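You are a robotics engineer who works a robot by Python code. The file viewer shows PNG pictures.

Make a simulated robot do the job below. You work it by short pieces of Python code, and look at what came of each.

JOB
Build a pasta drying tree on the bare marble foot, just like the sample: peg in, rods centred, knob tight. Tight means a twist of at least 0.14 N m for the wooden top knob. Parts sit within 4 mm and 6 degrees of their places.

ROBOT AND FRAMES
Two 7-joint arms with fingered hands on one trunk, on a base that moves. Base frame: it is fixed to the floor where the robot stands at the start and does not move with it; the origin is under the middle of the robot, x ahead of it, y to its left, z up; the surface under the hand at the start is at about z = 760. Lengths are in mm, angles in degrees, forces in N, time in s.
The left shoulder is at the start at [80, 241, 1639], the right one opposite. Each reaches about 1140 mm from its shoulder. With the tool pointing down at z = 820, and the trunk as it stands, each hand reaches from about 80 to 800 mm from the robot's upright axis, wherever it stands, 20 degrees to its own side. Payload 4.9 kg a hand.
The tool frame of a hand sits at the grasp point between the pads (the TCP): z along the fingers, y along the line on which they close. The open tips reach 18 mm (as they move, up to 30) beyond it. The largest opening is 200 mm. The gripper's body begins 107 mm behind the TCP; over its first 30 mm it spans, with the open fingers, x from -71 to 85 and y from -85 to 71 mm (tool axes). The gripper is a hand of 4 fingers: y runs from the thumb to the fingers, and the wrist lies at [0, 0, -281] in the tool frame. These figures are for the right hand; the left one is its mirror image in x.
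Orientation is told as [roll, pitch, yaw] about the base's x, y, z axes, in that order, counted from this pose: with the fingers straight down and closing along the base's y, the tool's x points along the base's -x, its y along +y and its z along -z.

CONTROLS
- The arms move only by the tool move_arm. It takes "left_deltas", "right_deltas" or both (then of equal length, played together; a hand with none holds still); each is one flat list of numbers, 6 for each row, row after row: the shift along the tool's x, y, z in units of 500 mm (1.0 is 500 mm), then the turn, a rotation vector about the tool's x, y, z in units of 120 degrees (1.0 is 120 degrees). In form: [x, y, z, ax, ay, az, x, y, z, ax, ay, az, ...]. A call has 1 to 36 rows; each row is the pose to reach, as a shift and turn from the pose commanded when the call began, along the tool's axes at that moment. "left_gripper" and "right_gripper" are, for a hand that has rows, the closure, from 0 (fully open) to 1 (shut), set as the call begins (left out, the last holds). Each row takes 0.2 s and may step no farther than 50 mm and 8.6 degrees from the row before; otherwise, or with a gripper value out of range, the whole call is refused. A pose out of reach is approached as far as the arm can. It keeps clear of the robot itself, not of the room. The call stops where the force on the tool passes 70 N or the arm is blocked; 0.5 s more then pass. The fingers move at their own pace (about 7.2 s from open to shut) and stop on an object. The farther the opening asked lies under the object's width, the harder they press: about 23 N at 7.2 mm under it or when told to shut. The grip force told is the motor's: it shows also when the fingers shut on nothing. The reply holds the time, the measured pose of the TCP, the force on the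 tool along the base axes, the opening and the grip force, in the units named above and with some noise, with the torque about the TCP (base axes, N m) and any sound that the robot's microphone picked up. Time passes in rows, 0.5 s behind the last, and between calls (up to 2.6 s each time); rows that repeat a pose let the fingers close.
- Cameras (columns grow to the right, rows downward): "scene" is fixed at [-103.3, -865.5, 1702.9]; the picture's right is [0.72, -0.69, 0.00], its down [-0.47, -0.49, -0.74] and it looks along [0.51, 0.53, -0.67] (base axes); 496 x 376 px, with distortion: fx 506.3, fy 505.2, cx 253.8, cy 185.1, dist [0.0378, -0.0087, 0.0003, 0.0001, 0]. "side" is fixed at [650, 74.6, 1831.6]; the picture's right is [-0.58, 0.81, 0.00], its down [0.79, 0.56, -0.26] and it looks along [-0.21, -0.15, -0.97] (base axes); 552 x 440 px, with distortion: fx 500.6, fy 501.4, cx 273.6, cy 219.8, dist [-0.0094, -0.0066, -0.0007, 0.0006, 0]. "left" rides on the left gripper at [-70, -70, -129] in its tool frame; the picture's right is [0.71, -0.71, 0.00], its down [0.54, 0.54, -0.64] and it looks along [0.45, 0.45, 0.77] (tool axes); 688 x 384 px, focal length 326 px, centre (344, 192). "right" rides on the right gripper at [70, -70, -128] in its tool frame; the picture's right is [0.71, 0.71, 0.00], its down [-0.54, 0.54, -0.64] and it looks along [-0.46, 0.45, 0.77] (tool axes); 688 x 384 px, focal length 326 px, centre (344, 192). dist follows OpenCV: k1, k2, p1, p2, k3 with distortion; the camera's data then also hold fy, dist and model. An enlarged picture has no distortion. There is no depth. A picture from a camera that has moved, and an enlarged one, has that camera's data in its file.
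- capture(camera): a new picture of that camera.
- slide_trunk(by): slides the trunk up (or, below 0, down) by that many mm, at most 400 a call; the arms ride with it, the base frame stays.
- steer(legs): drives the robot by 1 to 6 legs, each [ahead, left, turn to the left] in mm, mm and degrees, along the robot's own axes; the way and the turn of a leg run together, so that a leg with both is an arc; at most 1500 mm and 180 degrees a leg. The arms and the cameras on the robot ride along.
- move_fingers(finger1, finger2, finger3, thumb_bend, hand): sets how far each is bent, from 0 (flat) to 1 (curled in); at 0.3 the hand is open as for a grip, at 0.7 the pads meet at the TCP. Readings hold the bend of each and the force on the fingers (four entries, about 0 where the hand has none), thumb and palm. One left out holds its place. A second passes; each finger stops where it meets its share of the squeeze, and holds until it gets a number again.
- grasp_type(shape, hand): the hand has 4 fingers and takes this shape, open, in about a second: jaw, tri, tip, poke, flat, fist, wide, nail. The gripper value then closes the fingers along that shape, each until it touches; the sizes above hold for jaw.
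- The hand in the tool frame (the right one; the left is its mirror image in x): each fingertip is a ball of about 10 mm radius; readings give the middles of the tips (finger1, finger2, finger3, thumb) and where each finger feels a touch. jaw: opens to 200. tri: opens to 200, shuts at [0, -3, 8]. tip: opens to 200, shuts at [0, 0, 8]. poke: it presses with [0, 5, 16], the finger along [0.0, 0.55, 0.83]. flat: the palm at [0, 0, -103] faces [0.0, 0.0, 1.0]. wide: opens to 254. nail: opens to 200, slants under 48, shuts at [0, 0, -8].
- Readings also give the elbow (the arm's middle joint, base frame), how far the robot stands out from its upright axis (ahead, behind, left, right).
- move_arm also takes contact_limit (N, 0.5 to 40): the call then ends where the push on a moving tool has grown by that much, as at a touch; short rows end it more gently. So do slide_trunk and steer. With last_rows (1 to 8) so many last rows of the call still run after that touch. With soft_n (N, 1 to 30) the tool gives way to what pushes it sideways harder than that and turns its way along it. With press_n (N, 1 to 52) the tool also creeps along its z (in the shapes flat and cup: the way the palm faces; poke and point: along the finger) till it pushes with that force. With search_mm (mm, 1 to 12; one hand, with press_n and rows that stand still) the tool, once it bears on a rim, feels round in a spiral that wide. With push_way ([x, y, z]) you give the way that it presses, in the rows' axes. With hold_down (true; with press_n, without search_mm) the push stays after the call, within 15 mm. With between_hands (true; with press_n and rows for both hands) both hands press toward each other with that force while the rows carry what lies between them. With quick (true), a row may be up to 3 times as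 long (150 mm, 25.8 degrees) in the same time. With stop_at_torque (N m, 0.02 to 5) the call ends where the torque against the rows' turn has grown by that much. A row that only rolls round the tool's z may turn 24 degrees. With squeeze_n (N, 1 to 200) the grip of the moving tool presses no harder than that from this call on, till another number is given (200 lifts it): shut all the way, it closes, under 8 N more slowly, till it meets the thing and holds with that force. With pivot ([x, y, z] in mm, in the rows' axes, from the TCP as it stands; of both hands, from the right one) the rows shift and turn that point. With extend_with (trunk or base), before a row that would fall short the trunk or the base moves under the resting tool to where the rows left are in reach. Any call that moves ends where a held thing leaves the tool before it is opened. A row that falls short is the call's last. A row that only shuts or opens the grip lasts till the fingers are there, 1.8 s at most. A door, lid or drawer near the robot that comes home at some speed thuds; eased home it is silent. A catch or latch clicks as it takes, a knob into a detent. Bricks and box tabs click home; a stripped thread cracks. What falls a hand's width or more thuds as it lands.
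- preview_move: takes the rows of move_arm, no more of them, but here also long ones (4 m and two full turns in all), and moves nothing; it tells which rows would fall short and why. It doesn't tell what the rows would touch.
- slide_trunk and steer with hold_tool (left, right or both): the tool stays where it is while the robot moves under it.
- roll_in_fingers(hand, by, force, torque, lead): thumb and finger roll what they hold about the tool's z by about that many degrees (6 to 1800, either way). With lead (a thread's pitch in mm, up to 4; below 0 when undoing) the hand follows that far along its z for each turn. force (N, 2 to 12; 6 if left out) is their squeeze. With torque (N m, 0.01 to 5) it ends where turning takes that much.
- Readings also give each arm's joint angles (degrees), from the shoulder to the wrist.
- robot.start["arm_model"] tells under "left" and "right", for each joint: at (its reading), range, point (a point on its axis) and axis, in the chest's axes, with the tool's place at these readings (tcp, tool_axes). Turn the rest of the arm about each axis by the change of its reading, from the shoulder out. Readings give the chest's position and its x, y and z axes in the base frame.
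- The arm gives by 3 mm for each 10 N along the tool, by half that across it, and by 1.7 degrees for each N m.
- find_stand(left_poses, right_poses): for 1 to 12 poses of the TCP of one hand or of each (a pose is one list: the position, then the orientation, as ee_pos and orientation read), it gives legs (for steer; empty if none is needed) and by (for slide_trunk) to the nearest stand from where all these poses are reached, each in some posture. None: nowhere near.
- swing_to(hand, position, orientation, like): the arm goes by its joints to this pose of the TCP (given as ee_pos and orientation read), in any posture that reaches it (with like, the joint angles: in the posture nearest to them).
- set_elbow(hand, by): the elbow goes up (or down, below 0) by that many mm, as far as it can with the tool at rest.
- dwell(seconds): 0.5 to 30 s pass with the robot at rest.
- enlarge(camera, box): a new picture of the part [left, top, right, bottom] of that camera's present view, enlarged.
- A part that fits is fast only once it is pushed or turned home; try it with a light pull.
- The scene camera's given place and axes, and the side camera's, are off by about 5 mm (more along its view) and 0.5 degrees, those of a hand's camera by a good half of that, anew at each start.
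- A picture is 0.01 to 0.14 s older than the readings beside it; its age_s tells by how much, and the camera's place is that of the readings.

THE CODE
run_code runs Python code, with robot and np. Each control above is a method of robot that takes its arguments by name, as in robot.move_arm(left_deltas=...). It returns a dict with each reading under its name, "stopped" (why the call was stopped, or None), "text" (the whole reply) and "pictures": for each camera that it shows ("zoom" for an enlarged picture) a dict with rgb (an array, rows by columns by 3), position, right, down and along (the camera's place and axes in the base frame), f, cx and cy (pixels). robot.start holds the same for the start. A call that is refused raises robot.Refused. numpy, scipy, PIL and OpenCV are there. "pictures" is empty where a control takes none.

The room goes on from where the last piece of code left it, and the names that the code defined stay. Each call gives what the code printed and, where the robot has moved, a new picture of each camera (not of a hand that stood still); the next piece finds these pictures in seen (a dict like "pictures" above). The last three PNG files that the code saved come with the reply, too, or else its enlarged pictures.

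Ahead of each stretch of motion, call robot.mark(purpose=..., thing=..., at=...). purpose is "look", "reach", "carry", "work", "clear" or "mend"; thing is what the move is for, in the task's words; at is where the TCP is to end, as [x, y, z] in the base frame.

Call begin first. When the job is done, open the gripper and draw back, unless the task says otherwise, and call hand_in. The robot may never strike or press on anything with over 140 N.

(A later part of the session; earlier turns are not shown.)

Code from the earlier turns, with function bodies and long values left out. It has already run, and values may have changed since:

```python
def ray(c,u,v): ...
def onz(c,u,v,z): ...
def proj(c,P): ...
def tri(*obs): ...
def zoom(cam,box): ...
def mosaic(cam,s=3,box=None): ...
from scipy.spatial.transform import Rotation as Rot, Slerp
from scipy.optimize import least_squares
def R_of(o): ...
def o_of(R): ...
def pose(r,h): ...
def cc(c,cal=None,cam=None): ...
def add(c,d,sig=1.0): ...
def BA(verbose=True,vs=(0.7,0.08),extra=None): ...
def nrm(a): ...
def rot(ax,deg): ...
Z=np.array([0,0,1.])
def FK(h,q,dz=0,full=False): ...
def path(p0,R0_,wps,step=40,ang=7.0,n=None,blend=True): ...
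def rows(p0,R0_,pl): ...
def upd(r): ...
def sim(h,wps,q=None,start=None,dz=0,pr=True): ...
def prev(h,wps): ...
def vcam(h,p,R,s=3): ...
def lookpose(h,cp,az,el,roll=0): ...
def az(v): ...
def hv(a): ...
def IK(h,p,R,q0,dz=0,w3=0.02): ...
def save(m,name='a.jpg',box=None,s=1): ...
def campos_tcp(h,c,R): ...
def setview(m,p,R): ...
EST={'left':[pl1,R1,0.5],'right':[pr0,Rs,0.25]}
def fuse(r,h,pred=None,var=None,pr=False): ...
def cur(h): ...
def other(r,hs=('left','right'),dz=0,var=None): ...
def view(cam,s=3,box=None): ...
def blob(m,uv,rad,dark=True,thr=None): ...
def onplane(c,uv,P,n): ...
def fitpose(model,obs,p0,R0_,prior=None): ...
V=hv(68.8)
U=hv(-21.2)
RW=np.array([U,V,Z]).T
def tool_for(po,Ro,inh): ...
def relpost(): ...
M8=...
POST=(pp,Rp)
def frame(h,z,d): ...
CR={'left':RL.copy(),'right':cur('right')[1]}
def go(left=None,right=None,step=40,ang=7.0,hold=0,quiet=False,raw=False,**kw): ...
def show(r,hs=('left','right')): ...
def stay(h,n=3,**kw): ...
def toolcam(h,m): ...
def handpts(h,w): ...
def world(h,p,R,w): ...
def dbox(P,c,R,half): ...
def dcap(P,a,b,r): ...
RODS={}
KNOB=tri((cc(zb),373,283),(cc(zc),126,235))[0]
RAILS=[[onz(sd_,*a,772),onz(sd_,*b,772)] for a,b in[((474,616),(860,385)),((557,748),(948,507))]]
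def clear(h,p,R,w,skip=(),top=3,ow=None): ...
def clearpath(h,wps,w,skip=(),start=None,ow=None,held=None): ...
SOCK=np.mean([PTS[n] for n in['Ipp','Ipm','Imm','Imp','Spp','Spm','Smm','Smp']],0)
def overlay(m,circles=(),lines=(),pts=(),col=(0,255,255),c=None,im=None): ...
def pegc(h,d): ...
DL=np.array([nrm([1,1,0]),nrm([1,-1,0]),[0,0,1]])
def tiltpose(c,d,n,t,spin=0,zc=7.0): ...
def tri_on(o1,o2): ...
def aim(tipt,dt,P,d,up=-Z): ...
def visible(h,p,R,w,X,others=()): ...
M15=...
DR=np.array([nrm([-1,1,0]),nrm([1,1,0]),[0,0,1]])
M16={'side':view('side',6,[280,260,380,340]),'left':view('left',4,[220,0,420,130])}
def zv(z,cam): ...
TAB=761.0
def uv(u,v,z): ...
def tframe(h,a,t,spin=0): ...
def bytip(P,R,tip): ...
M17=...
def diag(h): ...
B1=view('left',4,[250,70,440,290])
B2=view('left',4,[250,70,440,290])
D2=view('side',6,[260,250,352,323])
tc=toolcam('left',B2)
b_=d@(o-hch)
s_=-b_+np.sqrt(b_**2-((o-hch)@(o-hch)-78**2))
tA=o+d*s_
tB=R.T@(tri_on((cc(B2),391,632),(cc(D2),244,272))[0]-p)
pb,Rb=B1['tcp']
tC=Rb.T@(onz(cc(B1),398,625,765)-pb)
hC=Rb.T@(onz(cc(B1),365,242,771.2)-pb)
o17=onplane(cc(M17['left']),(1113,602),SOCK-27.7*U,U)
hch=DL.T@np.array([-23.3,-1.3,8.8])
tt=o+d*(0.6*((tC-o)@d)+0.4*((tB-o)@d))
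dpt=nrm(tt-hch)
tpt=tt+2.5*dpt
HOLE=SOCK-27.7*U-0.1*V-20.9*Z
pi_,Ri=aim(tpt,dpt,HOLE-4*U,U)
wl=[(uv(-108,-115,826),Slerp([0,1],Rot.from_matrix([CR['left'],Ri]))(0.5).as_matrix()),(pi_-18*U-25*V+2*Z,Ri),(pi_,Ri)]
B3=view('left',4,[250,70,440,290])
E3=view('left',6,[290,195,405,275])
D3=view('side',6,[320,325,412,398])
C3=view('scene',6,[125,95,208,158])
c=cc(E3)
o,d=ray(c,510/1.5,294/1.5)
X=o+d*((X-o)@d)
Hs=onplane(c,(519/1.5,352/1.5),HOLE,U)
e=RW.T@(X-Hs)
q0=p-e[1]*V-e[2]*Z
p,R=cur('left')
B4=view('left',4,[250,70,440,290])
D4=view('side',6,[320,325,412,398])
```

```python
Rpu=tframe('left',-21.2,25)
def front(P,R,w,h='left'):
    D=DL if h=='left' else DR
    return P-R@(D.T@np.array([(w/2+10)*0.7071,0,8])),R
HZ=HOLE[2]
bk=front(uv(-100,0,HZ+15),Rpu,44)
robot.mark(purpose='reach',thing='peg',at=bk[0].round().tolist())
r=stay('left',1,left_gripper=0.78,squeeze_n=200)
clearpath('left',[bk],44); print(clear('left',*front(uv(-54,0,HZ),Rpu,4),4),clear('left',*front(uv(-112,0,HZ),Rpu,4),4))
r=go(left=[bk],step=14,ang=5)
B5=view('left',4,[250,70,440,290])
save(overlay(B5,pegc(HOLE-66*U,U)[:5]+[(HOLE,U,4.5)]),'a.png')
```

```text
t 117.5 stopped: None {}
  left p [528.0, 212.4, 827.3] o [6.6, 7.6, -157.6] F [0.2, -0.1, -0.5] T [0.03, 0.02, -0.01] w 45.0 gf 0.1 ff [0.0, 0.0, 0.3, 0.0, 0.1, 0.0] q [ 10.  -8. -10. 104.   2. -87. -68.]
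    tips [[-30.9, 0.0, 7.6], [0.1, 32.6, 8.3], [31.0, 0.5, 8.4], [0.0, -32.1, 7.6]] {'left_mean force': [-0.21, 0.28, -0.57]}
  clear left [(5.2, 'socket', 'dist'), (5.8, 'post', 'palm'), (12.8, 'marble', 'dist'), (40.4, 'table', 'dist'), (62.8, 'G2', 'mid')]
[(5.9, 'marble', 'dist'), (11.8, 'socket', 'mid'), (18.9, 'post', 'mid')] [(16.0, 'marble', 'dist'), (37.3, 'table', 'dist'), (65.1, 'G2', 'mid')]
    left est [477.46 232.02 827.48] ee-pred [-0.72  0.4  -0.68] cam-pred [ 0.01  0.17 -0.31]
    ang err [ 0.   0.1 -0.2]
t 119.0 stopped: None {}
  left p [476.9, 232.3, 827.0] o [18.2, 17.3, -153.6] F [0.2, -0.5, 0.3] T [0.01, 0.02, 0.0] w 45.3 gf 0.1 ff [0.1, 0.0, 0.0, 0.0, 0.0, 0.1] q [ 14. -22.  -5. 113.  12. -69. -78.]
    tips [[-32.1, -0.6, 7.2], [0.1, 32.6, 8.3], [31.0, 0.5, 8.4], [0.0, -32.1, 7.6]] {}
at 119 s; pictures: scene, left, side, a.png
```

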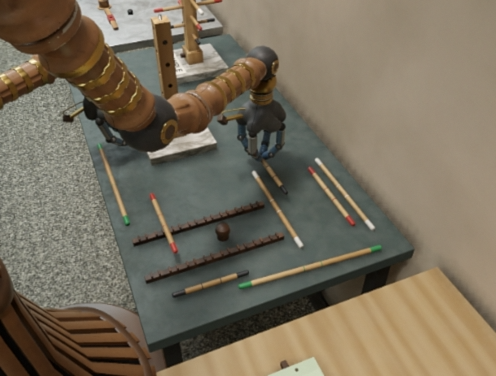

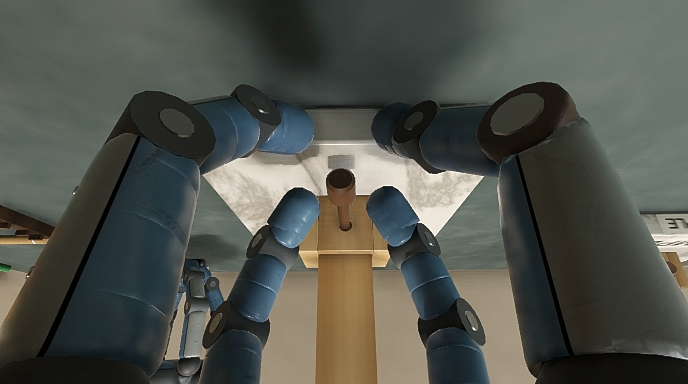

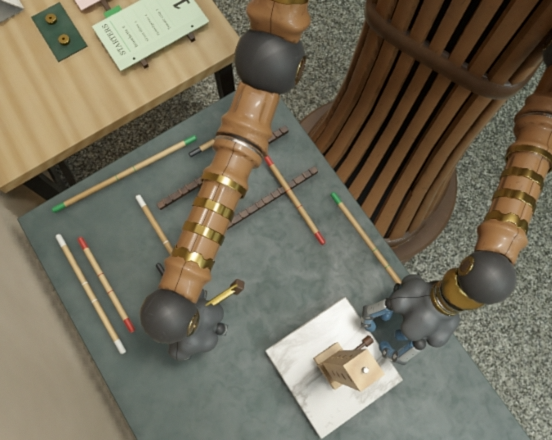

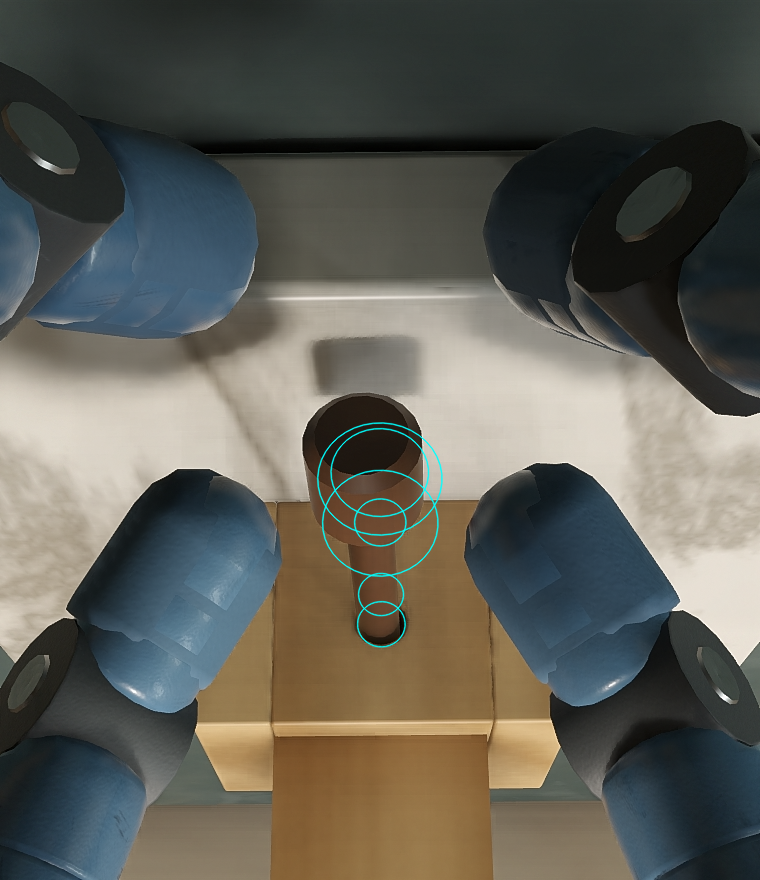

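```python
pts=[(-113,-1.5,3),(-112,-2.2,-2),(-111,-2.2,-4),(-110,-2.2,-4),(-109,-2.2,-4),(-107.5,-2.2,-4),(-105.5,-2.2,-4),(-103,-2.2,-3.8),(-100,-2,-3.4),(-97,-1.7,-3),(-93.5,-1.3,-2.4),(-89.5,-1,-1.8),(-85,-.6,-1.3),(-80.5,-.3,-1),(-76,0,-.8),(-71.5,0,-.6),(-67,0,-.5),(-63,0,-.5),(-60,0,-.5),(-58,0,-.5),(-56.5,0,-.5),(-55,0,-.5),(-53.5,0,-.5),(-52,0,-.5)]
pl=[front(uv(u_,v_,HZ+z_),Rpu,4) for u_,v_,z_ in pts]; print(RW.T@(pl[0][0]-cur('left')[0]))
robot.mark(purpose='work',thing='peg',at=pl[-1][0].round().tolist())
r=go(left=pl,raw=True,left_gripper=0.98,contact_limit=7); diag('left')
p,R=cur('left'); print('front tips',RW.T@(p+R@(DL.T@np.array([8.5,0,8]))-SOCK))
B6=view('left',4,[250,70,440,290]); D6=view('side',6,[320,325,412,398])
save(overlay(B6,pegc(HOLE-18*U,U)[:3]),'a.png'); save(np.hstack([D4['rgb'],D6['rgb']]),'b.png')
```

```text
[ 0.01 -1.55 -5.82]
    left est [533.4  210.28 818.2 ] ee-pred [-2.22 -0.11 -0.75] cam-pred [-2.19  2.4   1.39]
    ang err [-0.16 -0.21 -0.09]
t 124.3 stopped: None {}
  left p [532.1, 209.8, 817.4] o [18.5, 17.5, -153.4] F [-7.0, 3.4, 1.2] T [0.03, -0.01, 0.0] w 3.7 gf 0.0 ff [0.1, 4.7, 7.0, 0.1, 0.0, 0.0] q [ 13. -15.  -8. 106.  10. -69. -74.]
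    tips [[-12.8, 0.8, 9.3], [-1.1, 12.4, 7.6], [10.5, -1.6, 8.0], [-0.5, -13.1, 9.2]] {'left_touch': [None, [2.2, 10.7, 9.8], [12.7, 1.7, 9.5], None]}
   tips [[-8.5, -9.6, 9.3], [8.0, -9.5, 7.6], [6.3, 8.6, 8.0], [-9.6, 8.9, 9.2]] touch [None, [9.1, -6.0, 9.8], [10.2, 7.8, 9.5], None]
front tips [-52.96  -0.01 -21.3 ]
at 124 s; pictures: scene, left, side, a.png, b.png
```

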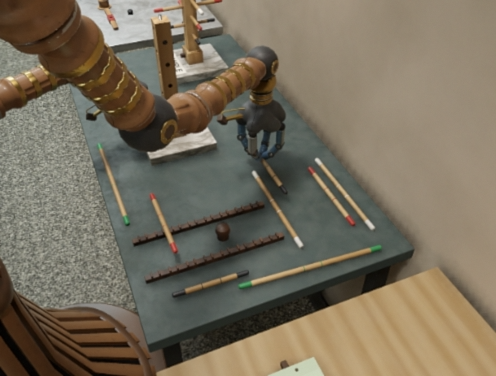

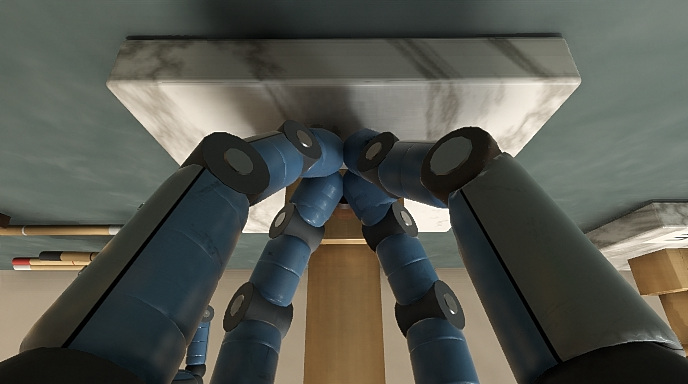

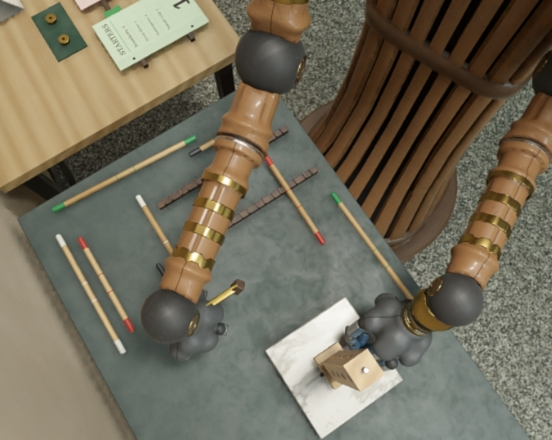

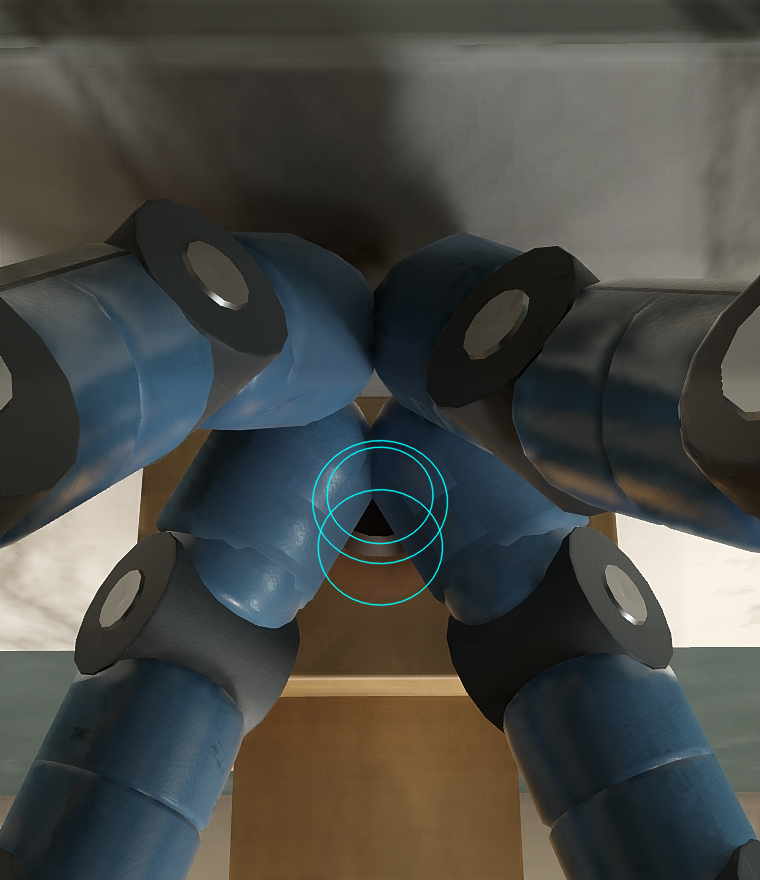

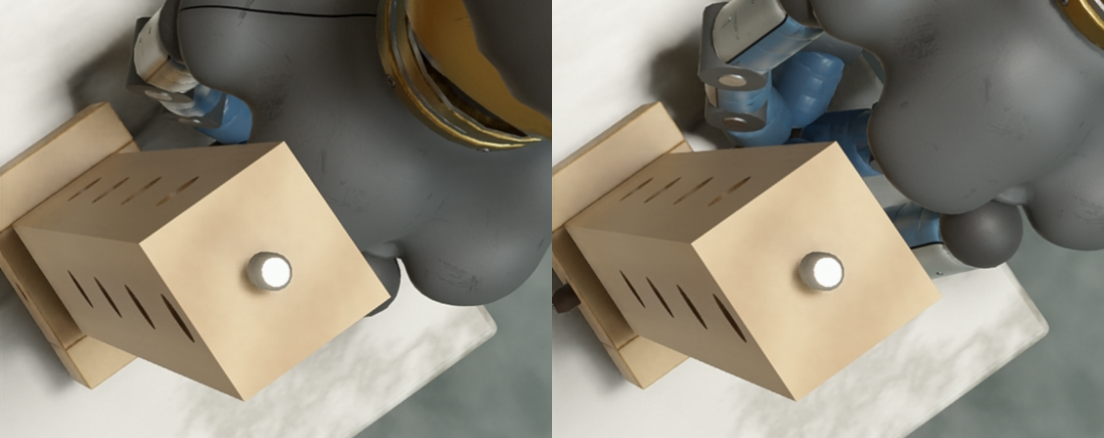

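```python
D7=view('side',6,[290,340,382,413]); H2=HOLE+55.4*U
save(overlay(D7,[(H2+s*U,U,4) for s in(0,5,10)]),'a.png',box=[120,150,280,270],s=5); save(D7,'b.png',box=[120,150,280,270],s=5)
for m,a_,b_ in[(M15['side'],(613,243),(590,426)),(M16['side'],(340,207),(173,282))]:
    c=cc(m); print('shaft length',np.linalg.norm(onz(c,*a_,770)-onz(c,*b_,765)))
```

```text
shaft length 65.86697951494588
shaft length 64.74335713235375
at 124 s; pictures: a.png, b.png
```

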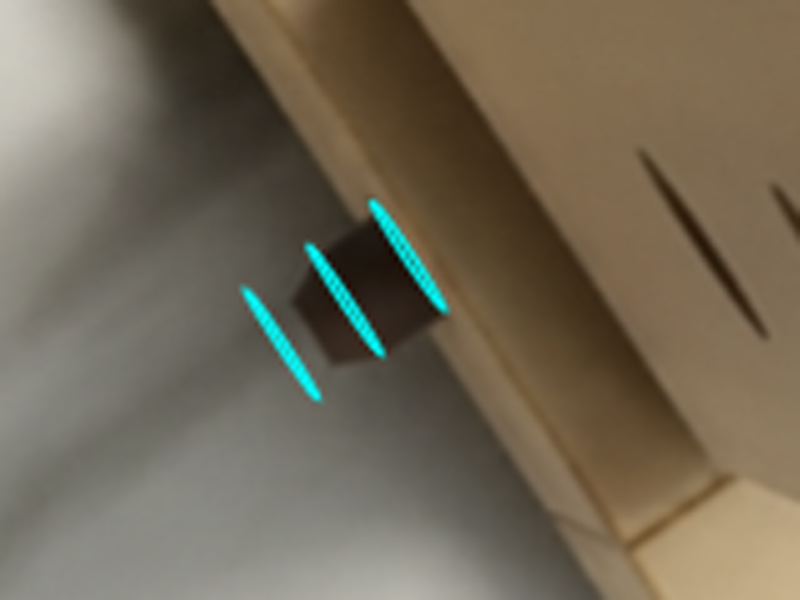

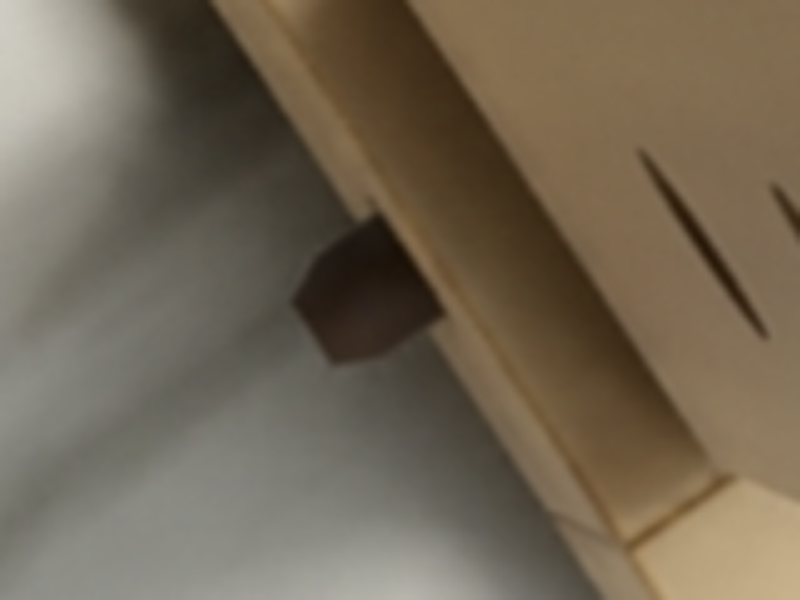

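```python
RODS['peg']=[HOLE-20*U,HOLE+64*U]
pLk,RLk=lookpose('left',uv(-320,300,1100),-63,-20,0); print(pLk,RW.T@(pLk-SOCK))
p,R=cur('left'); wl=[(p-30*U+10*Z,CR['left']),(uv(-150,70,930),Slerp([0,1],Rot.from_matrix([CR['left'],RLk]))(0.45).as_matrix()),(pLk,RLk)]
sim('left',wl); clearpath('left',wl[1:],110,start=wl[0]); a1=prev('left',wl)
def hole(k):
    d=V if k%2==0 else U; dl=np.array([0,1.,0]) if k%2==0 else np.array([1.,0,0])
    return POST[0]+POST[1]@(np.array([0,0,60+32*k])-20*dl),POST[1]@dl
POST=(SOCK-0.4*U,RW@Rot.from_rotvec(np.radians([0.1,0.2,0])).as_matrix())
x1=np.array([1.2,-45.3,17.3]); x2=np.array([3.8,-127.4,18.7]); drt=DR.T@nrm(x2-x1); trt=DR.T@x2+30*drt
H,d=hole(1); pr_,Rr=aim(trt,drt,H-8*d,d); print(pr_,o_of(Rr))
for k in(0,1,6,7): print(k,visible('left',pLk,RLk,110,hole(k)[0]-5*hole(k)[1],[('right',pr_,Rr,10)]))
p,R=cur('right')
wr=[(p+[-15,0,60],CR['right']),(uv(-80,-290,920),R_of([0,0,-10])),(uv(-205,-110,942),Rr),(pr_-12*U-20*V,Rr),(pr_,Rr)]
def heldclear(h,wps,a,b,start=None,skip=()):
    best={}
    for p,R in path(*(start or cur(h)),wps,8,2):
        P=p+np.linspace(a,b,30)@R.T
        D={'post':dbox(P,SOCK+152*Z,RW,[20,20,152]),'socket':dbox(P,SOCK-22*Z,RW,[28,35,22]),'marble':dbox(P,SOCK-60*Z,RW,[100,100,16]),'table':P[:,2]-TAB,'wall':895-P@U,'knob':dcap(P,KNOB-30*Z,KNOB-12*Z,19),'body':np.hypot(P[:,0],P[:,1])-190}
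        for n,(a_,b_) in RODS.items(): D[n]=dcap(P,a_,b_,6)
        for i,(a_,b_) in enumerate(RAILS): D[f'rail{i}']=dcap(P,a_-2*Z,b_-2*Z,10)
        for n,d in D.items():
            if n not in skip: best[n]=min(best.get(n,1e9),round(float(d.min()-6),1))
    print('  held',sorted(best.items(),key=lambda x:x[1])[:5])
clearpath('right',wr,10,ow=(pLk,RLk,110)); heldclear('right',wr,trt-6*drt,trt-180*drt); sim('right',wr+[(pr_+95*d,Rr)]); a2=prev('right',wr+[(pr_+95*d,Rr)])
print(clear('right',pr_+95*d,Rr,10,ow=(pLk,RLk,110)))
```

```text
[ 471.36  448.88 1037.64] [-208.19  200.03  201.75]
  sim left [505. 221. 828.] q [ 13. -18.  -7. 110.  10. -70. -75.] err 0.0 elbow [ -16.  214. 1110.]
  sim left [479. 307. 930.] q [  21.  -14.    4.  120.   26.  -94. -105.] err 0.0 elbow [  11.  219. 1105.]
  sim left [ 471.  449. 1038.] q [ -66.  -33.   90.  114.   64.  -99. -111.] err 1.4 elbow [  18.  482. 1173.]
  clear left [(16.6, 'socket', 'dist'), (26.5, 'marble', 'dist'), (29.6, 'post', 'dist'), (34.8, 'table', 'dist'), (36.7, 'peg', 'dist')]
every row is in reach
left fingertips at the last pose, as now bent (base frame): [[464.0, 447.0, 1026.0], [470.0, 434.0, 1036.0], [486.0, 443.0, 1035.0], [480.0, 455.0, 1026.0]]
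[419.94 254.35 945.06] [-0.53 -0.57 21.99]
0 [array([973., 511.]), 14.3, 50.3]
1 [array([973., 545.]), 13.3, 45.8]
6 [array([969., 918.]), 3.2, 47.1]
7 [array([ 968., 1004.]), 1.8, 47.6]
  clear right [(27.9, 'W1', 'dist'), (33.8, 'table', 'dist'), (58.5, 'hand', 'palm'), (97.3, 'marble', 'prox'), (98.5, 'post', 'palm')]
  held [('post', 8.1), ('table', 25.1), ('W1', 28.5), ('rail1', 51.7), ('socket', 86.3)]
  sim right [674. -82. 867.] q [-16.  21.   2.  74.  -1. -96. -10.] err 0.0 elbow [ 272. -185. 1148.]
  sim right [414. -54. 920.] q [ -24.   -8.   -5.  117.   -1. -110.  -52.] err 0.0 elbow [  59. -245. 1101.]
  sim right [362. 159. 942.] q [ -39.    7.  -17.  105.    1. -111.  -55.] err 0.0 elbow [ 140. -174. 1110.]
  sim right [402. 240. 945.] q [ -43.   18.  -17.   91.    5. -108.  -51.] err 0.0 elbow [ 199. -112. 1136.]
  sim right [420. 254. 945.] q [ -43.   21.  -17.   87.    5. -107.  -51.] err 0.0 elbow [ 214.  -97. 1146.]
  sim right [509. 220. 945.] q [ -38.   24.  -12.   81.    5. -105.  -61.] err 0.0 elbow [ 246.  -96. 1159.]
right hand would fall short: row 3, 4, 5, 6 (row 3: the arm would meet the other arm; short by 26.0 mm and 4.0 degrees; the last pose is in reach with the trunk moved by -100.0 mm; with extend_with the robot looks for a place from which the rows are in reach)
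right fingertips at the last pose, as now bent (base frame): [[497.0, 212.0, 939.0], [505.0, 232.0, 939.0], [520.0, 227.0, 939.0], [512.0, 208.0, 939.0]]
[(3.5, 'post', 'palm'), (33.4, 'stud', 'palm'), (98.9, 'hand', 'palm')]
at 124 s; pictures: scene, side
```

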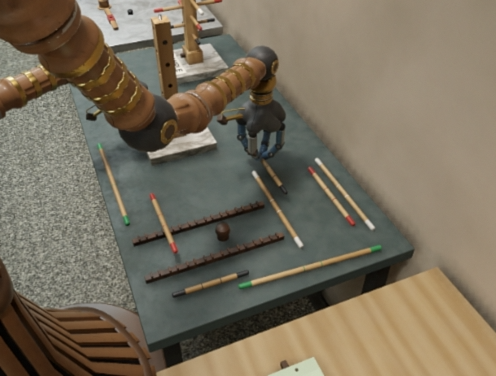

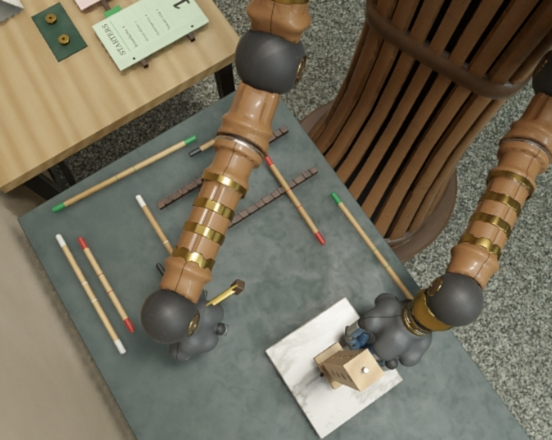

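```python
p,R=cur('left')
r=upd(robot.move_arm(left_deltas=rows(p,R,[(p+1*U,R),(p+2*U,R)]))); fuse(r,'left',p+0.6*U,1.0,True); show(r,['left'])
D8=view('side',6,[290,340,382,413]); save(np.hstack([D7['rgb'][150:300,120:300],D8['rgb'][150:300,120:300]]),'a.png',s=3)
EST['left'][0]+=2.5*U
robot.mark(purpose='clear',thing='peg',at=pLk.round().tolist())
r=go(left=wl,step=24,ang=6,left_gripper=0.45)
M20={'left':view('left',3,[200,60,490,384])}
save(overlay(M20['left'],[(*hole(k),6.5) for k in(1,3,5,7)]+pegc(HOLE-18*U,U)[:3]),'b.png')
```

```text
left est [532.68 210.25 818.38] ee-pred [-1.86 -0.66 -0.6 ] cam-pred [-1.85  1.69  1.58]
t 124.8 stopped: None {}
  left p [532.1, 209.4, 817.6] o [18.5, 17.4, -153.4] F [-7.8, 3.8, 2.2] T [0.04, -0.02, 0.03] w 3.3 gf 0.0 ff [0.0, 5.8, 8.9, 0.0, 0.0, 0.0] q [ 13. -15.  -8. 106.  10. -69. -73.]
    tips [[-13.4, -0.8, 9.2], [-1.1, 11.9, 7.5], [10.8, -2.2, 8.4], [-0.5, -13.1, 9.2]] {'left_touch': [None, [3.0, 11.2, 11.5], [12.9, 1.7, 10.2], None]}
    left est [ 469.6   448.58 1037.98] ee-pred [-2.56 -1.08  0.26] cam-pred [-1.71  0.67  0.68]
    ang err [ 0.01  0.   -0.1 ]
t 132.2 stopped: None {}
  left p [468.8, 447.8, 1037.9] o [22.2, 20.7, 166.0] F [0.3, 0.5, 0.1] T [0.0, -0.06, 0.0] w 108.8 gf 0.1 ff [0.1, 0.1, 0.0, 0.0, 0.1, 0.0] q [ -67.  -47.   80.  115.   73.  -85. -105.]
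    tips [[-64.3, -0.6, 8.0], [0.6, 64.0, 8.2], [65.0, -0.2, 8.0], [-0.4, -64.3, 8.2]] {}
at 132 s; pictures: scene, left, side, a.png, b.png
```

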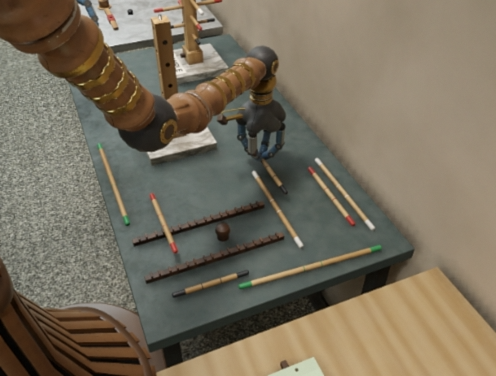

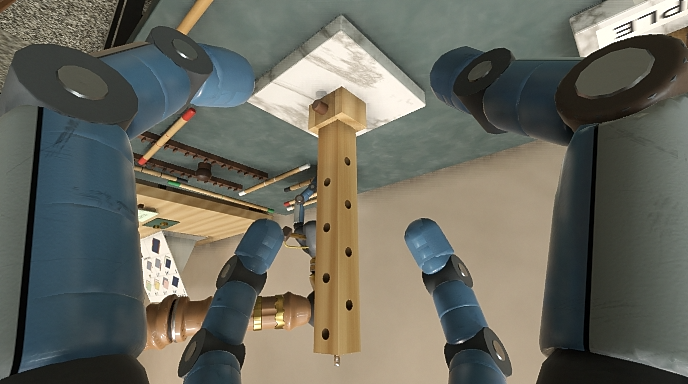

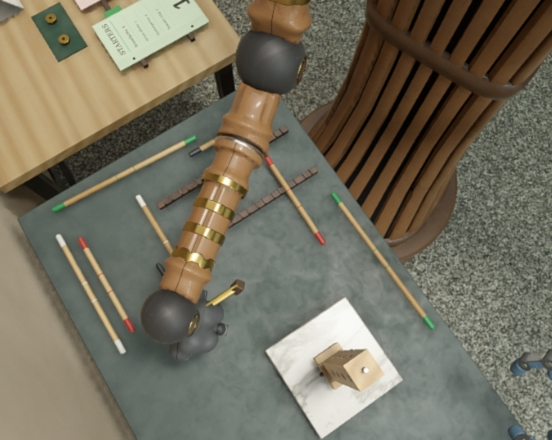

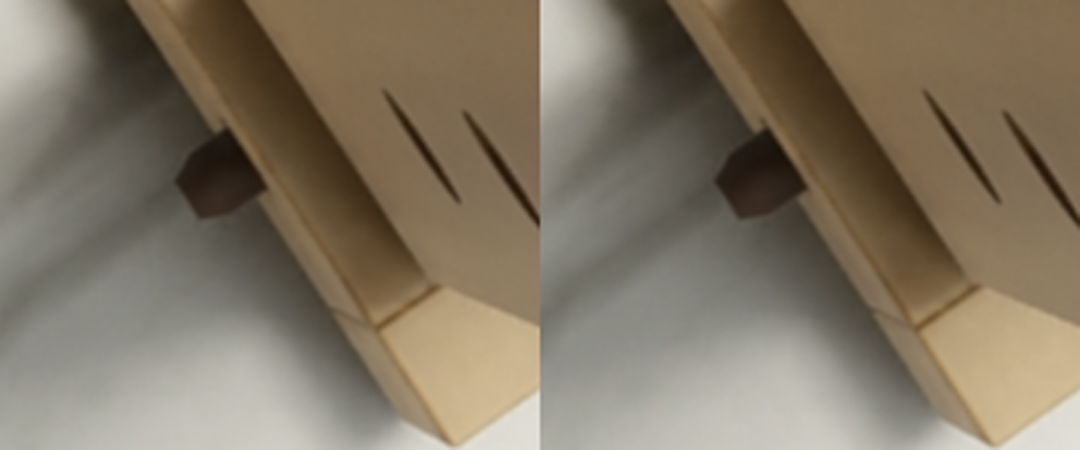

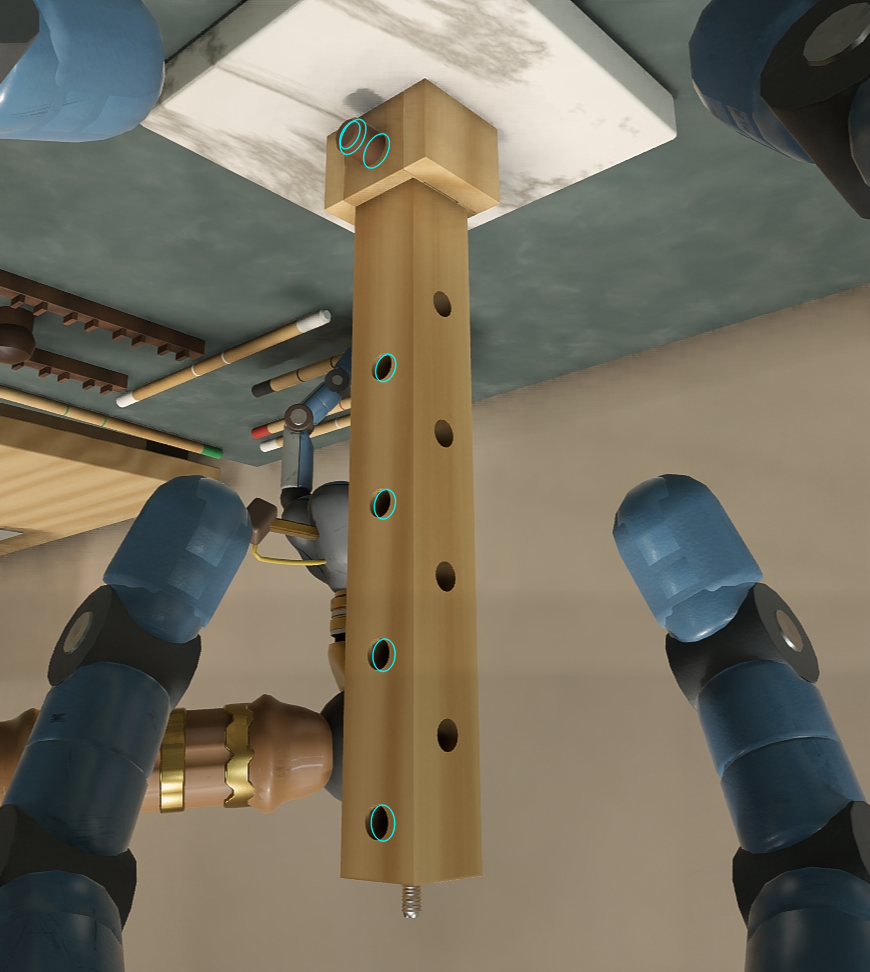

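```python
def around(cam,P,s=6,w=110,h=80):
    base=robot.capture(camera=cam)['pictures'][cam]; H_,W_=base['rgb'].shape[:2]; base['cam']=cam
    if cam in EST: setview(base,*cur(cam))
    u,v=proj(cc(base),P); l=int(np.clip(u-w/2,0,W_-w)); t=int(np.clip(v-h/2,0,H_-h))
    return view(cam,s,[l,t,l+w,t+h])
def rodc(tip,d,L): return [(tip,d,4),(tip-2.5*d,d,6),(tip-30*d,d,6)]
def lookhole(k,cams,trt=None,drt=None,h='right',back=15,w=100,hh=80):
    H,d=hole(k); ms={c:around(c,H-back*d,6,w,hh) for c in cams}; ims=[]; raw=[]
    for c,m in ms.items():
        im=overlay(m,[(H,d,6.5)]); raw.append(m['rgb'])
        if trt is not None:
            p,R=cur(h); im=overlay(m,rodc(p+R@trt,R@drt,0),col=(255,0,255),im=im)
            print(c,'hole',proj(cc(m),H).round(1),'last circle',proj(cc(m),p+R@(trt-2.5*drt)).round(1),'cap',proj(cc(m),p+R@(trt-30*drt)).round(1))
        ims.append(im)
    save(np.hstack(ims),'a.png'); return ms
def ok(h,w):
    t=robot.preview_move(**{h+'_deltas':rows(EST[h][0],CR[h],w)})['text']
    if 'every row' not in t: print(t); raise SystemExit('not in reach')
ok('right',wr+[(pr_+95*d,Rr)])
robot.mark(purpose='carry',thing='black-tipped rod',at=(pr_+95*d).round().tolist())
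r=go(right=wr,step=26,ang=6); diag('right')
ms=lookhole(1,['right','left','scene'],trt,drt)
```

```text
right est [420.65 254.3  944.22] ee-pred [ 0.26  0.05 -0.76] cam-pred [ 1.7  -0.23 -1.34]
    ang err [-0.2   0.31 -0.09]
t 138.2 stopped: None {}
  right p [420.2, 254.4, 944.3] o [-0.6, -0.2, 21.9] F [0.5, -0.6, 0.1] T [0.02, 0.01, 0.0] w 15.2 gf 16.7 ff [12.7, 13.4, 14.0, 0.0, 13.6, 0.0] q [ -39.   21.  -22.   88.    8. -107.  -50.]
    tips [[13.3, -3.2, 6.5], [-2.5, 13.7, 5.6], [-14.8, 3.1, 5.6], [-0.4, -12.2, 6.1]] {'right_touch': [[9.1, -0.3, 12.6], [0.0, 9.0, 11.9], [-9.9, 1.2, 13.2], [-1.9, -10.4, 11.5]]}
   tips [[-11.7, 7.1, 6.5], [11.5, 7.9, 5.6], [12.7, -8.3, 5.6], [-8.3, -8.9, 6.1]] touch [[-6.6, 6.2, 12.6], [6.4, 6.4, 11.9], [7.8, -6.2, 13.2], [-6.0, -8.7, 11.5]]
right hole [132.8 245.6] last circle [255.  232.3] cap [564.8 225.4]
left hole [350.9 260.8] last circle [319.9 243.5] cap [229.3 209.4]
scene hole [333.5 236.9] last circle [313.4 244.1] cap [255.8 256.1]
at 138 s; pictures: scene, right, side, a.png
```

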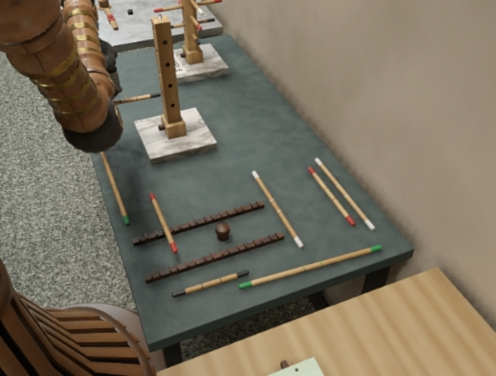

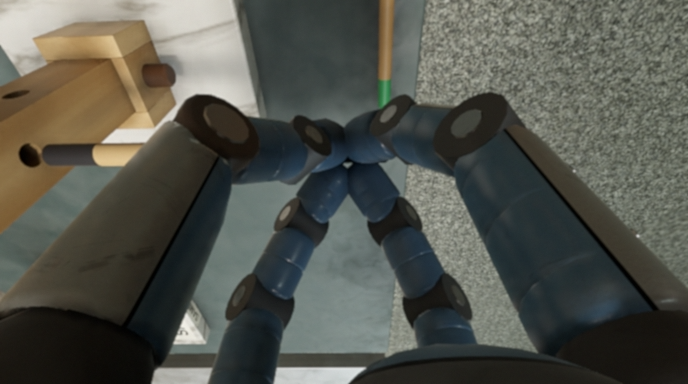

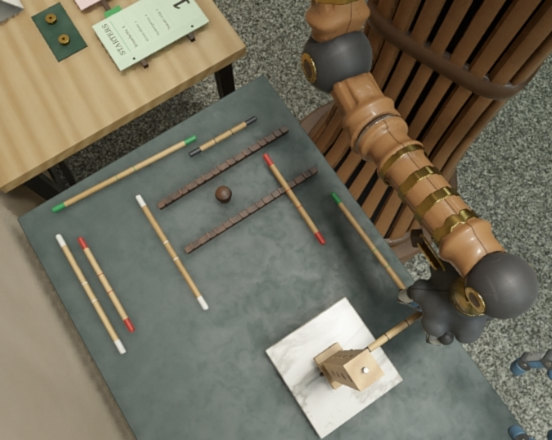

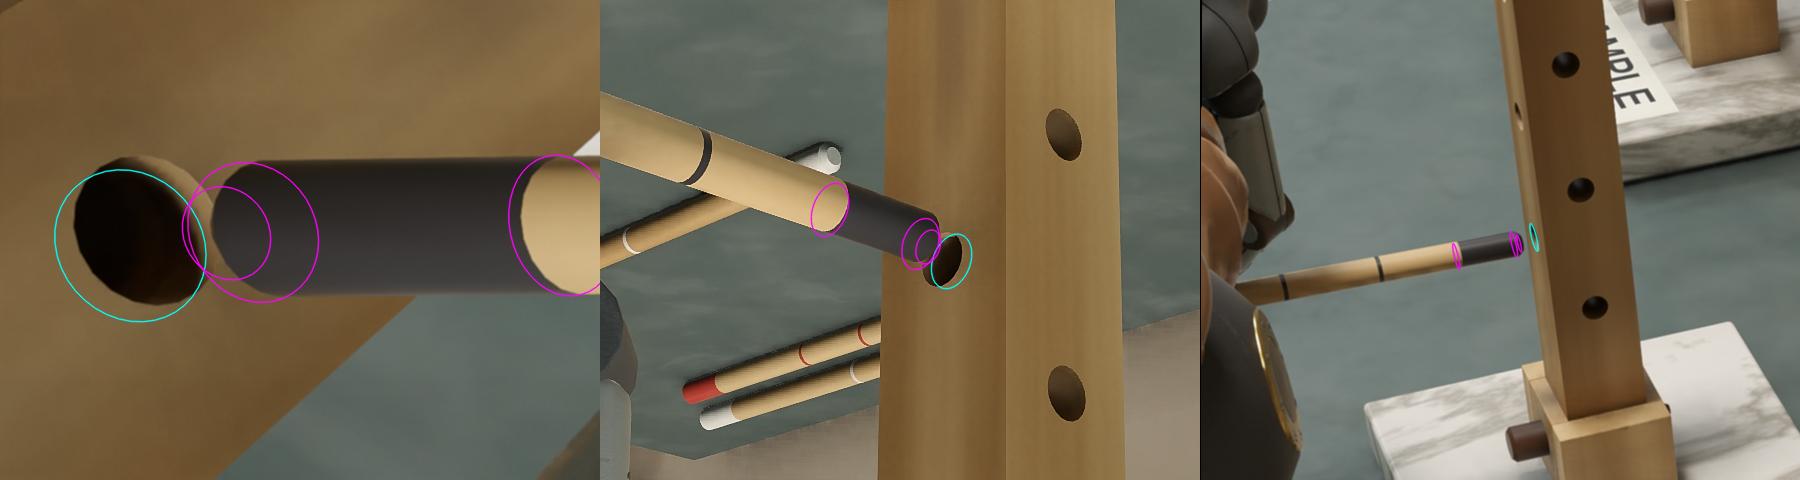

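```python
def reltip(k,ms,ob,gript,h='right'):
    H,d=hole(k); p,R=cur(h); G=p+R@gript; L=[]
    for c,(hs,fe) in ob.items():
        cam=cc(ms[c])
        if hs is not None:
            o,dd=ray(cam,*hs); cam['position']=cam['position']+(H-(o+dd*((H-o)@dd)))
        sc_=np.linalg.norm(H-cam['position'])/cam['f']
        L+=[(cam,s,np.array(uv_,float),np.hypot(1.5,0.15/sc_)) for s,uv_ in fe.items()]
    f=lambda T:np.concatenate([(proj(cam,T-s*nrm(T-G))-uv_)/sg for cam,s,uv_,sg in L])
    s=least_squares(f,H-8*d); T=s.x; B=np.array([d,np.cross(Z,d),np.cross(d,np.cross(Z,d))])
    print('tip-hole (along,left,up)',B@(T-H),'dir',np.degrees(B@nrm(T-G))[1:],'len',np.linalg.norm(T-G).round(1),'res',s.fun.round(1))
    return R.T@(T-p),R.T@nrm(T-G)
gript=np.array([0,0,16.5])
trt,drt=reltip(1,ms,{'right':((150,230),{2.5:(278,228),30:(577,225)}),'left':((343,260),{2.5:(320,237),30:(230,206)}),'scene':((331,238),{2.5:(314,243),30:(256,255)})},gript)
```

```text
tip-hole (along,left,up) [-6.05  1.78 -2.26] dir [ 0.51 -0.52] len 158.8 res [-0.8  1.2  1.1 -1.7  1.2  1.1  0.3 -0.4 -0.8  0.7 -0.3  0.7]
at 138 s; pictures: none, as the robot has not moved
```

```python
def feed(k,trt,drt,depths,h='right',lim=2.5,turn=True,**kw):
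    H,d=hole(k); p,R=cur(h); dn=R@drt
    dR=Rot.from_rotvec(np.cross(dn,d)).as_matrix() if turn else np.eye(3)
    pl=[(H+s*d-dR@R@trt,dR@CR[h]) for s in depths]
    r=go(**{h:pl},raw=True,contact_limit=lim,**kw); diag(h)
    p,R=cur(h); B=np.array([d,np.cross(Z,d),Z]); print('tip now',B@(p+R@trt-H),'dir',np.degrees(B@R@drt)[1:]); return r
robot.mark(purpose='work',thing='black-tipped rod',at=(pr_+95*d).round().tolist())
r=feed(1,trt,drt,[-5,-3,-1,1,3,6,9,13,18,23,28,33,38,43,48,53,58,63,68,73,78,82,84],turn=False)
ms=lookhole(1,['right','left','scene'],back=0,w=130)
```

```text
right est [503.52 220.94 946.28] ee-pred [-0.37  1.33  0.43] cam-pred [-1.4   1.78 -0.16]
    ang err [-0.3   0.07  0.03]
t 143.1 stopped: None {}
  right p [503.6, 221.4, 946.6] o [-0.8, -0.3, 22.0] F [-0.4, 0.3, -0.5] T [0.02, 0.03, -0.02] w 15.2 gf 15.9 ff [13.2, 14.8, 14.6, 0.0, 14.1, 0.1] q [ -33.   24.  -21.   83.    8. -106.  -58.]
    tips [[13.2, -3.0, 4.7], [-2.5, 13.7, 5.6], [-14.8, 3.1, 5.6], [-0.1, -12.7, 4.5]] {'right_touch': [[8.2, -1.2, 11.8], [-1.5, 8.6, 12.2], [-10.4, 1.2, 13.2], [-0.4, -9.5, 11.2]]}
   tips [[-11.5, 7.2, 4.7], [11.5, 7.9, 5.6], [12.7, -8.3, 5.6], [-8.9, -9.1, 4.5]] touch [[-6.6, 4.9, 11.8], [7.1, 5.0, 12.2], [8.2, -6.5, 13.2], [-6.4, -7.0, 11.2]]
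tip now [83.33  0.89  0.4 ] dir [ 0.61 -0.51]
at 143 s; pictures: scene, right, side
```

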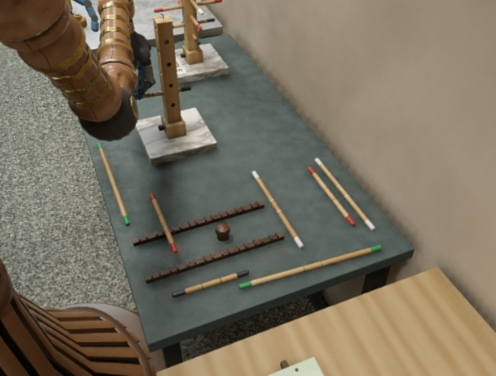

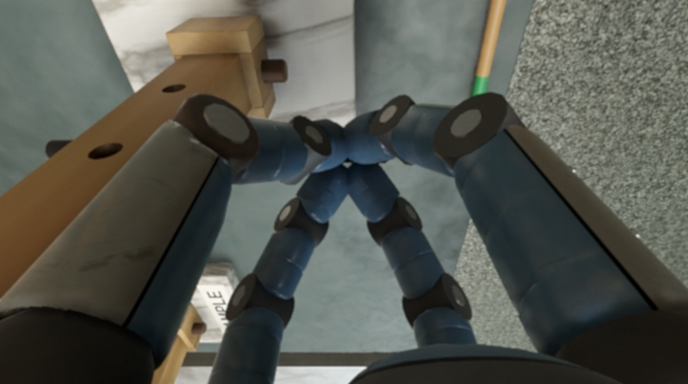

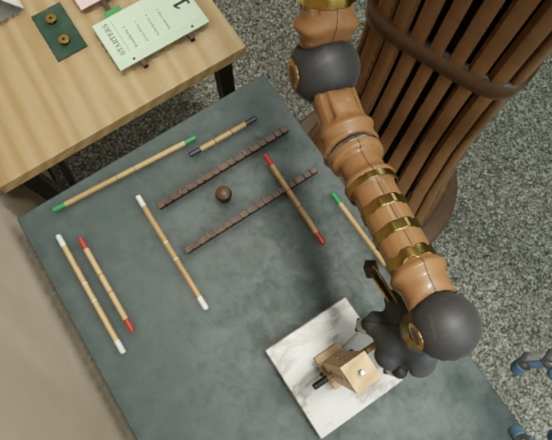

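```python
N1={'side':view('side',6,[310,330,410,410]),'scene':view('scene',6,[120,0,220,160]),'left':view('left',3,[200,60,490,384])}
save(np.hstack([M8['side']['rgb'],N1['side']['rgb']]),'a.jpg')
save(np.hstack([M8['scene']['rgb'],N1['scene']['rgb'],N1['left']['rgb'][:960]]),'b.jpg')
```

```text
at 143 s; pictures: 811_zoom.png, 812_zoom.png, 813_zoom.png
```

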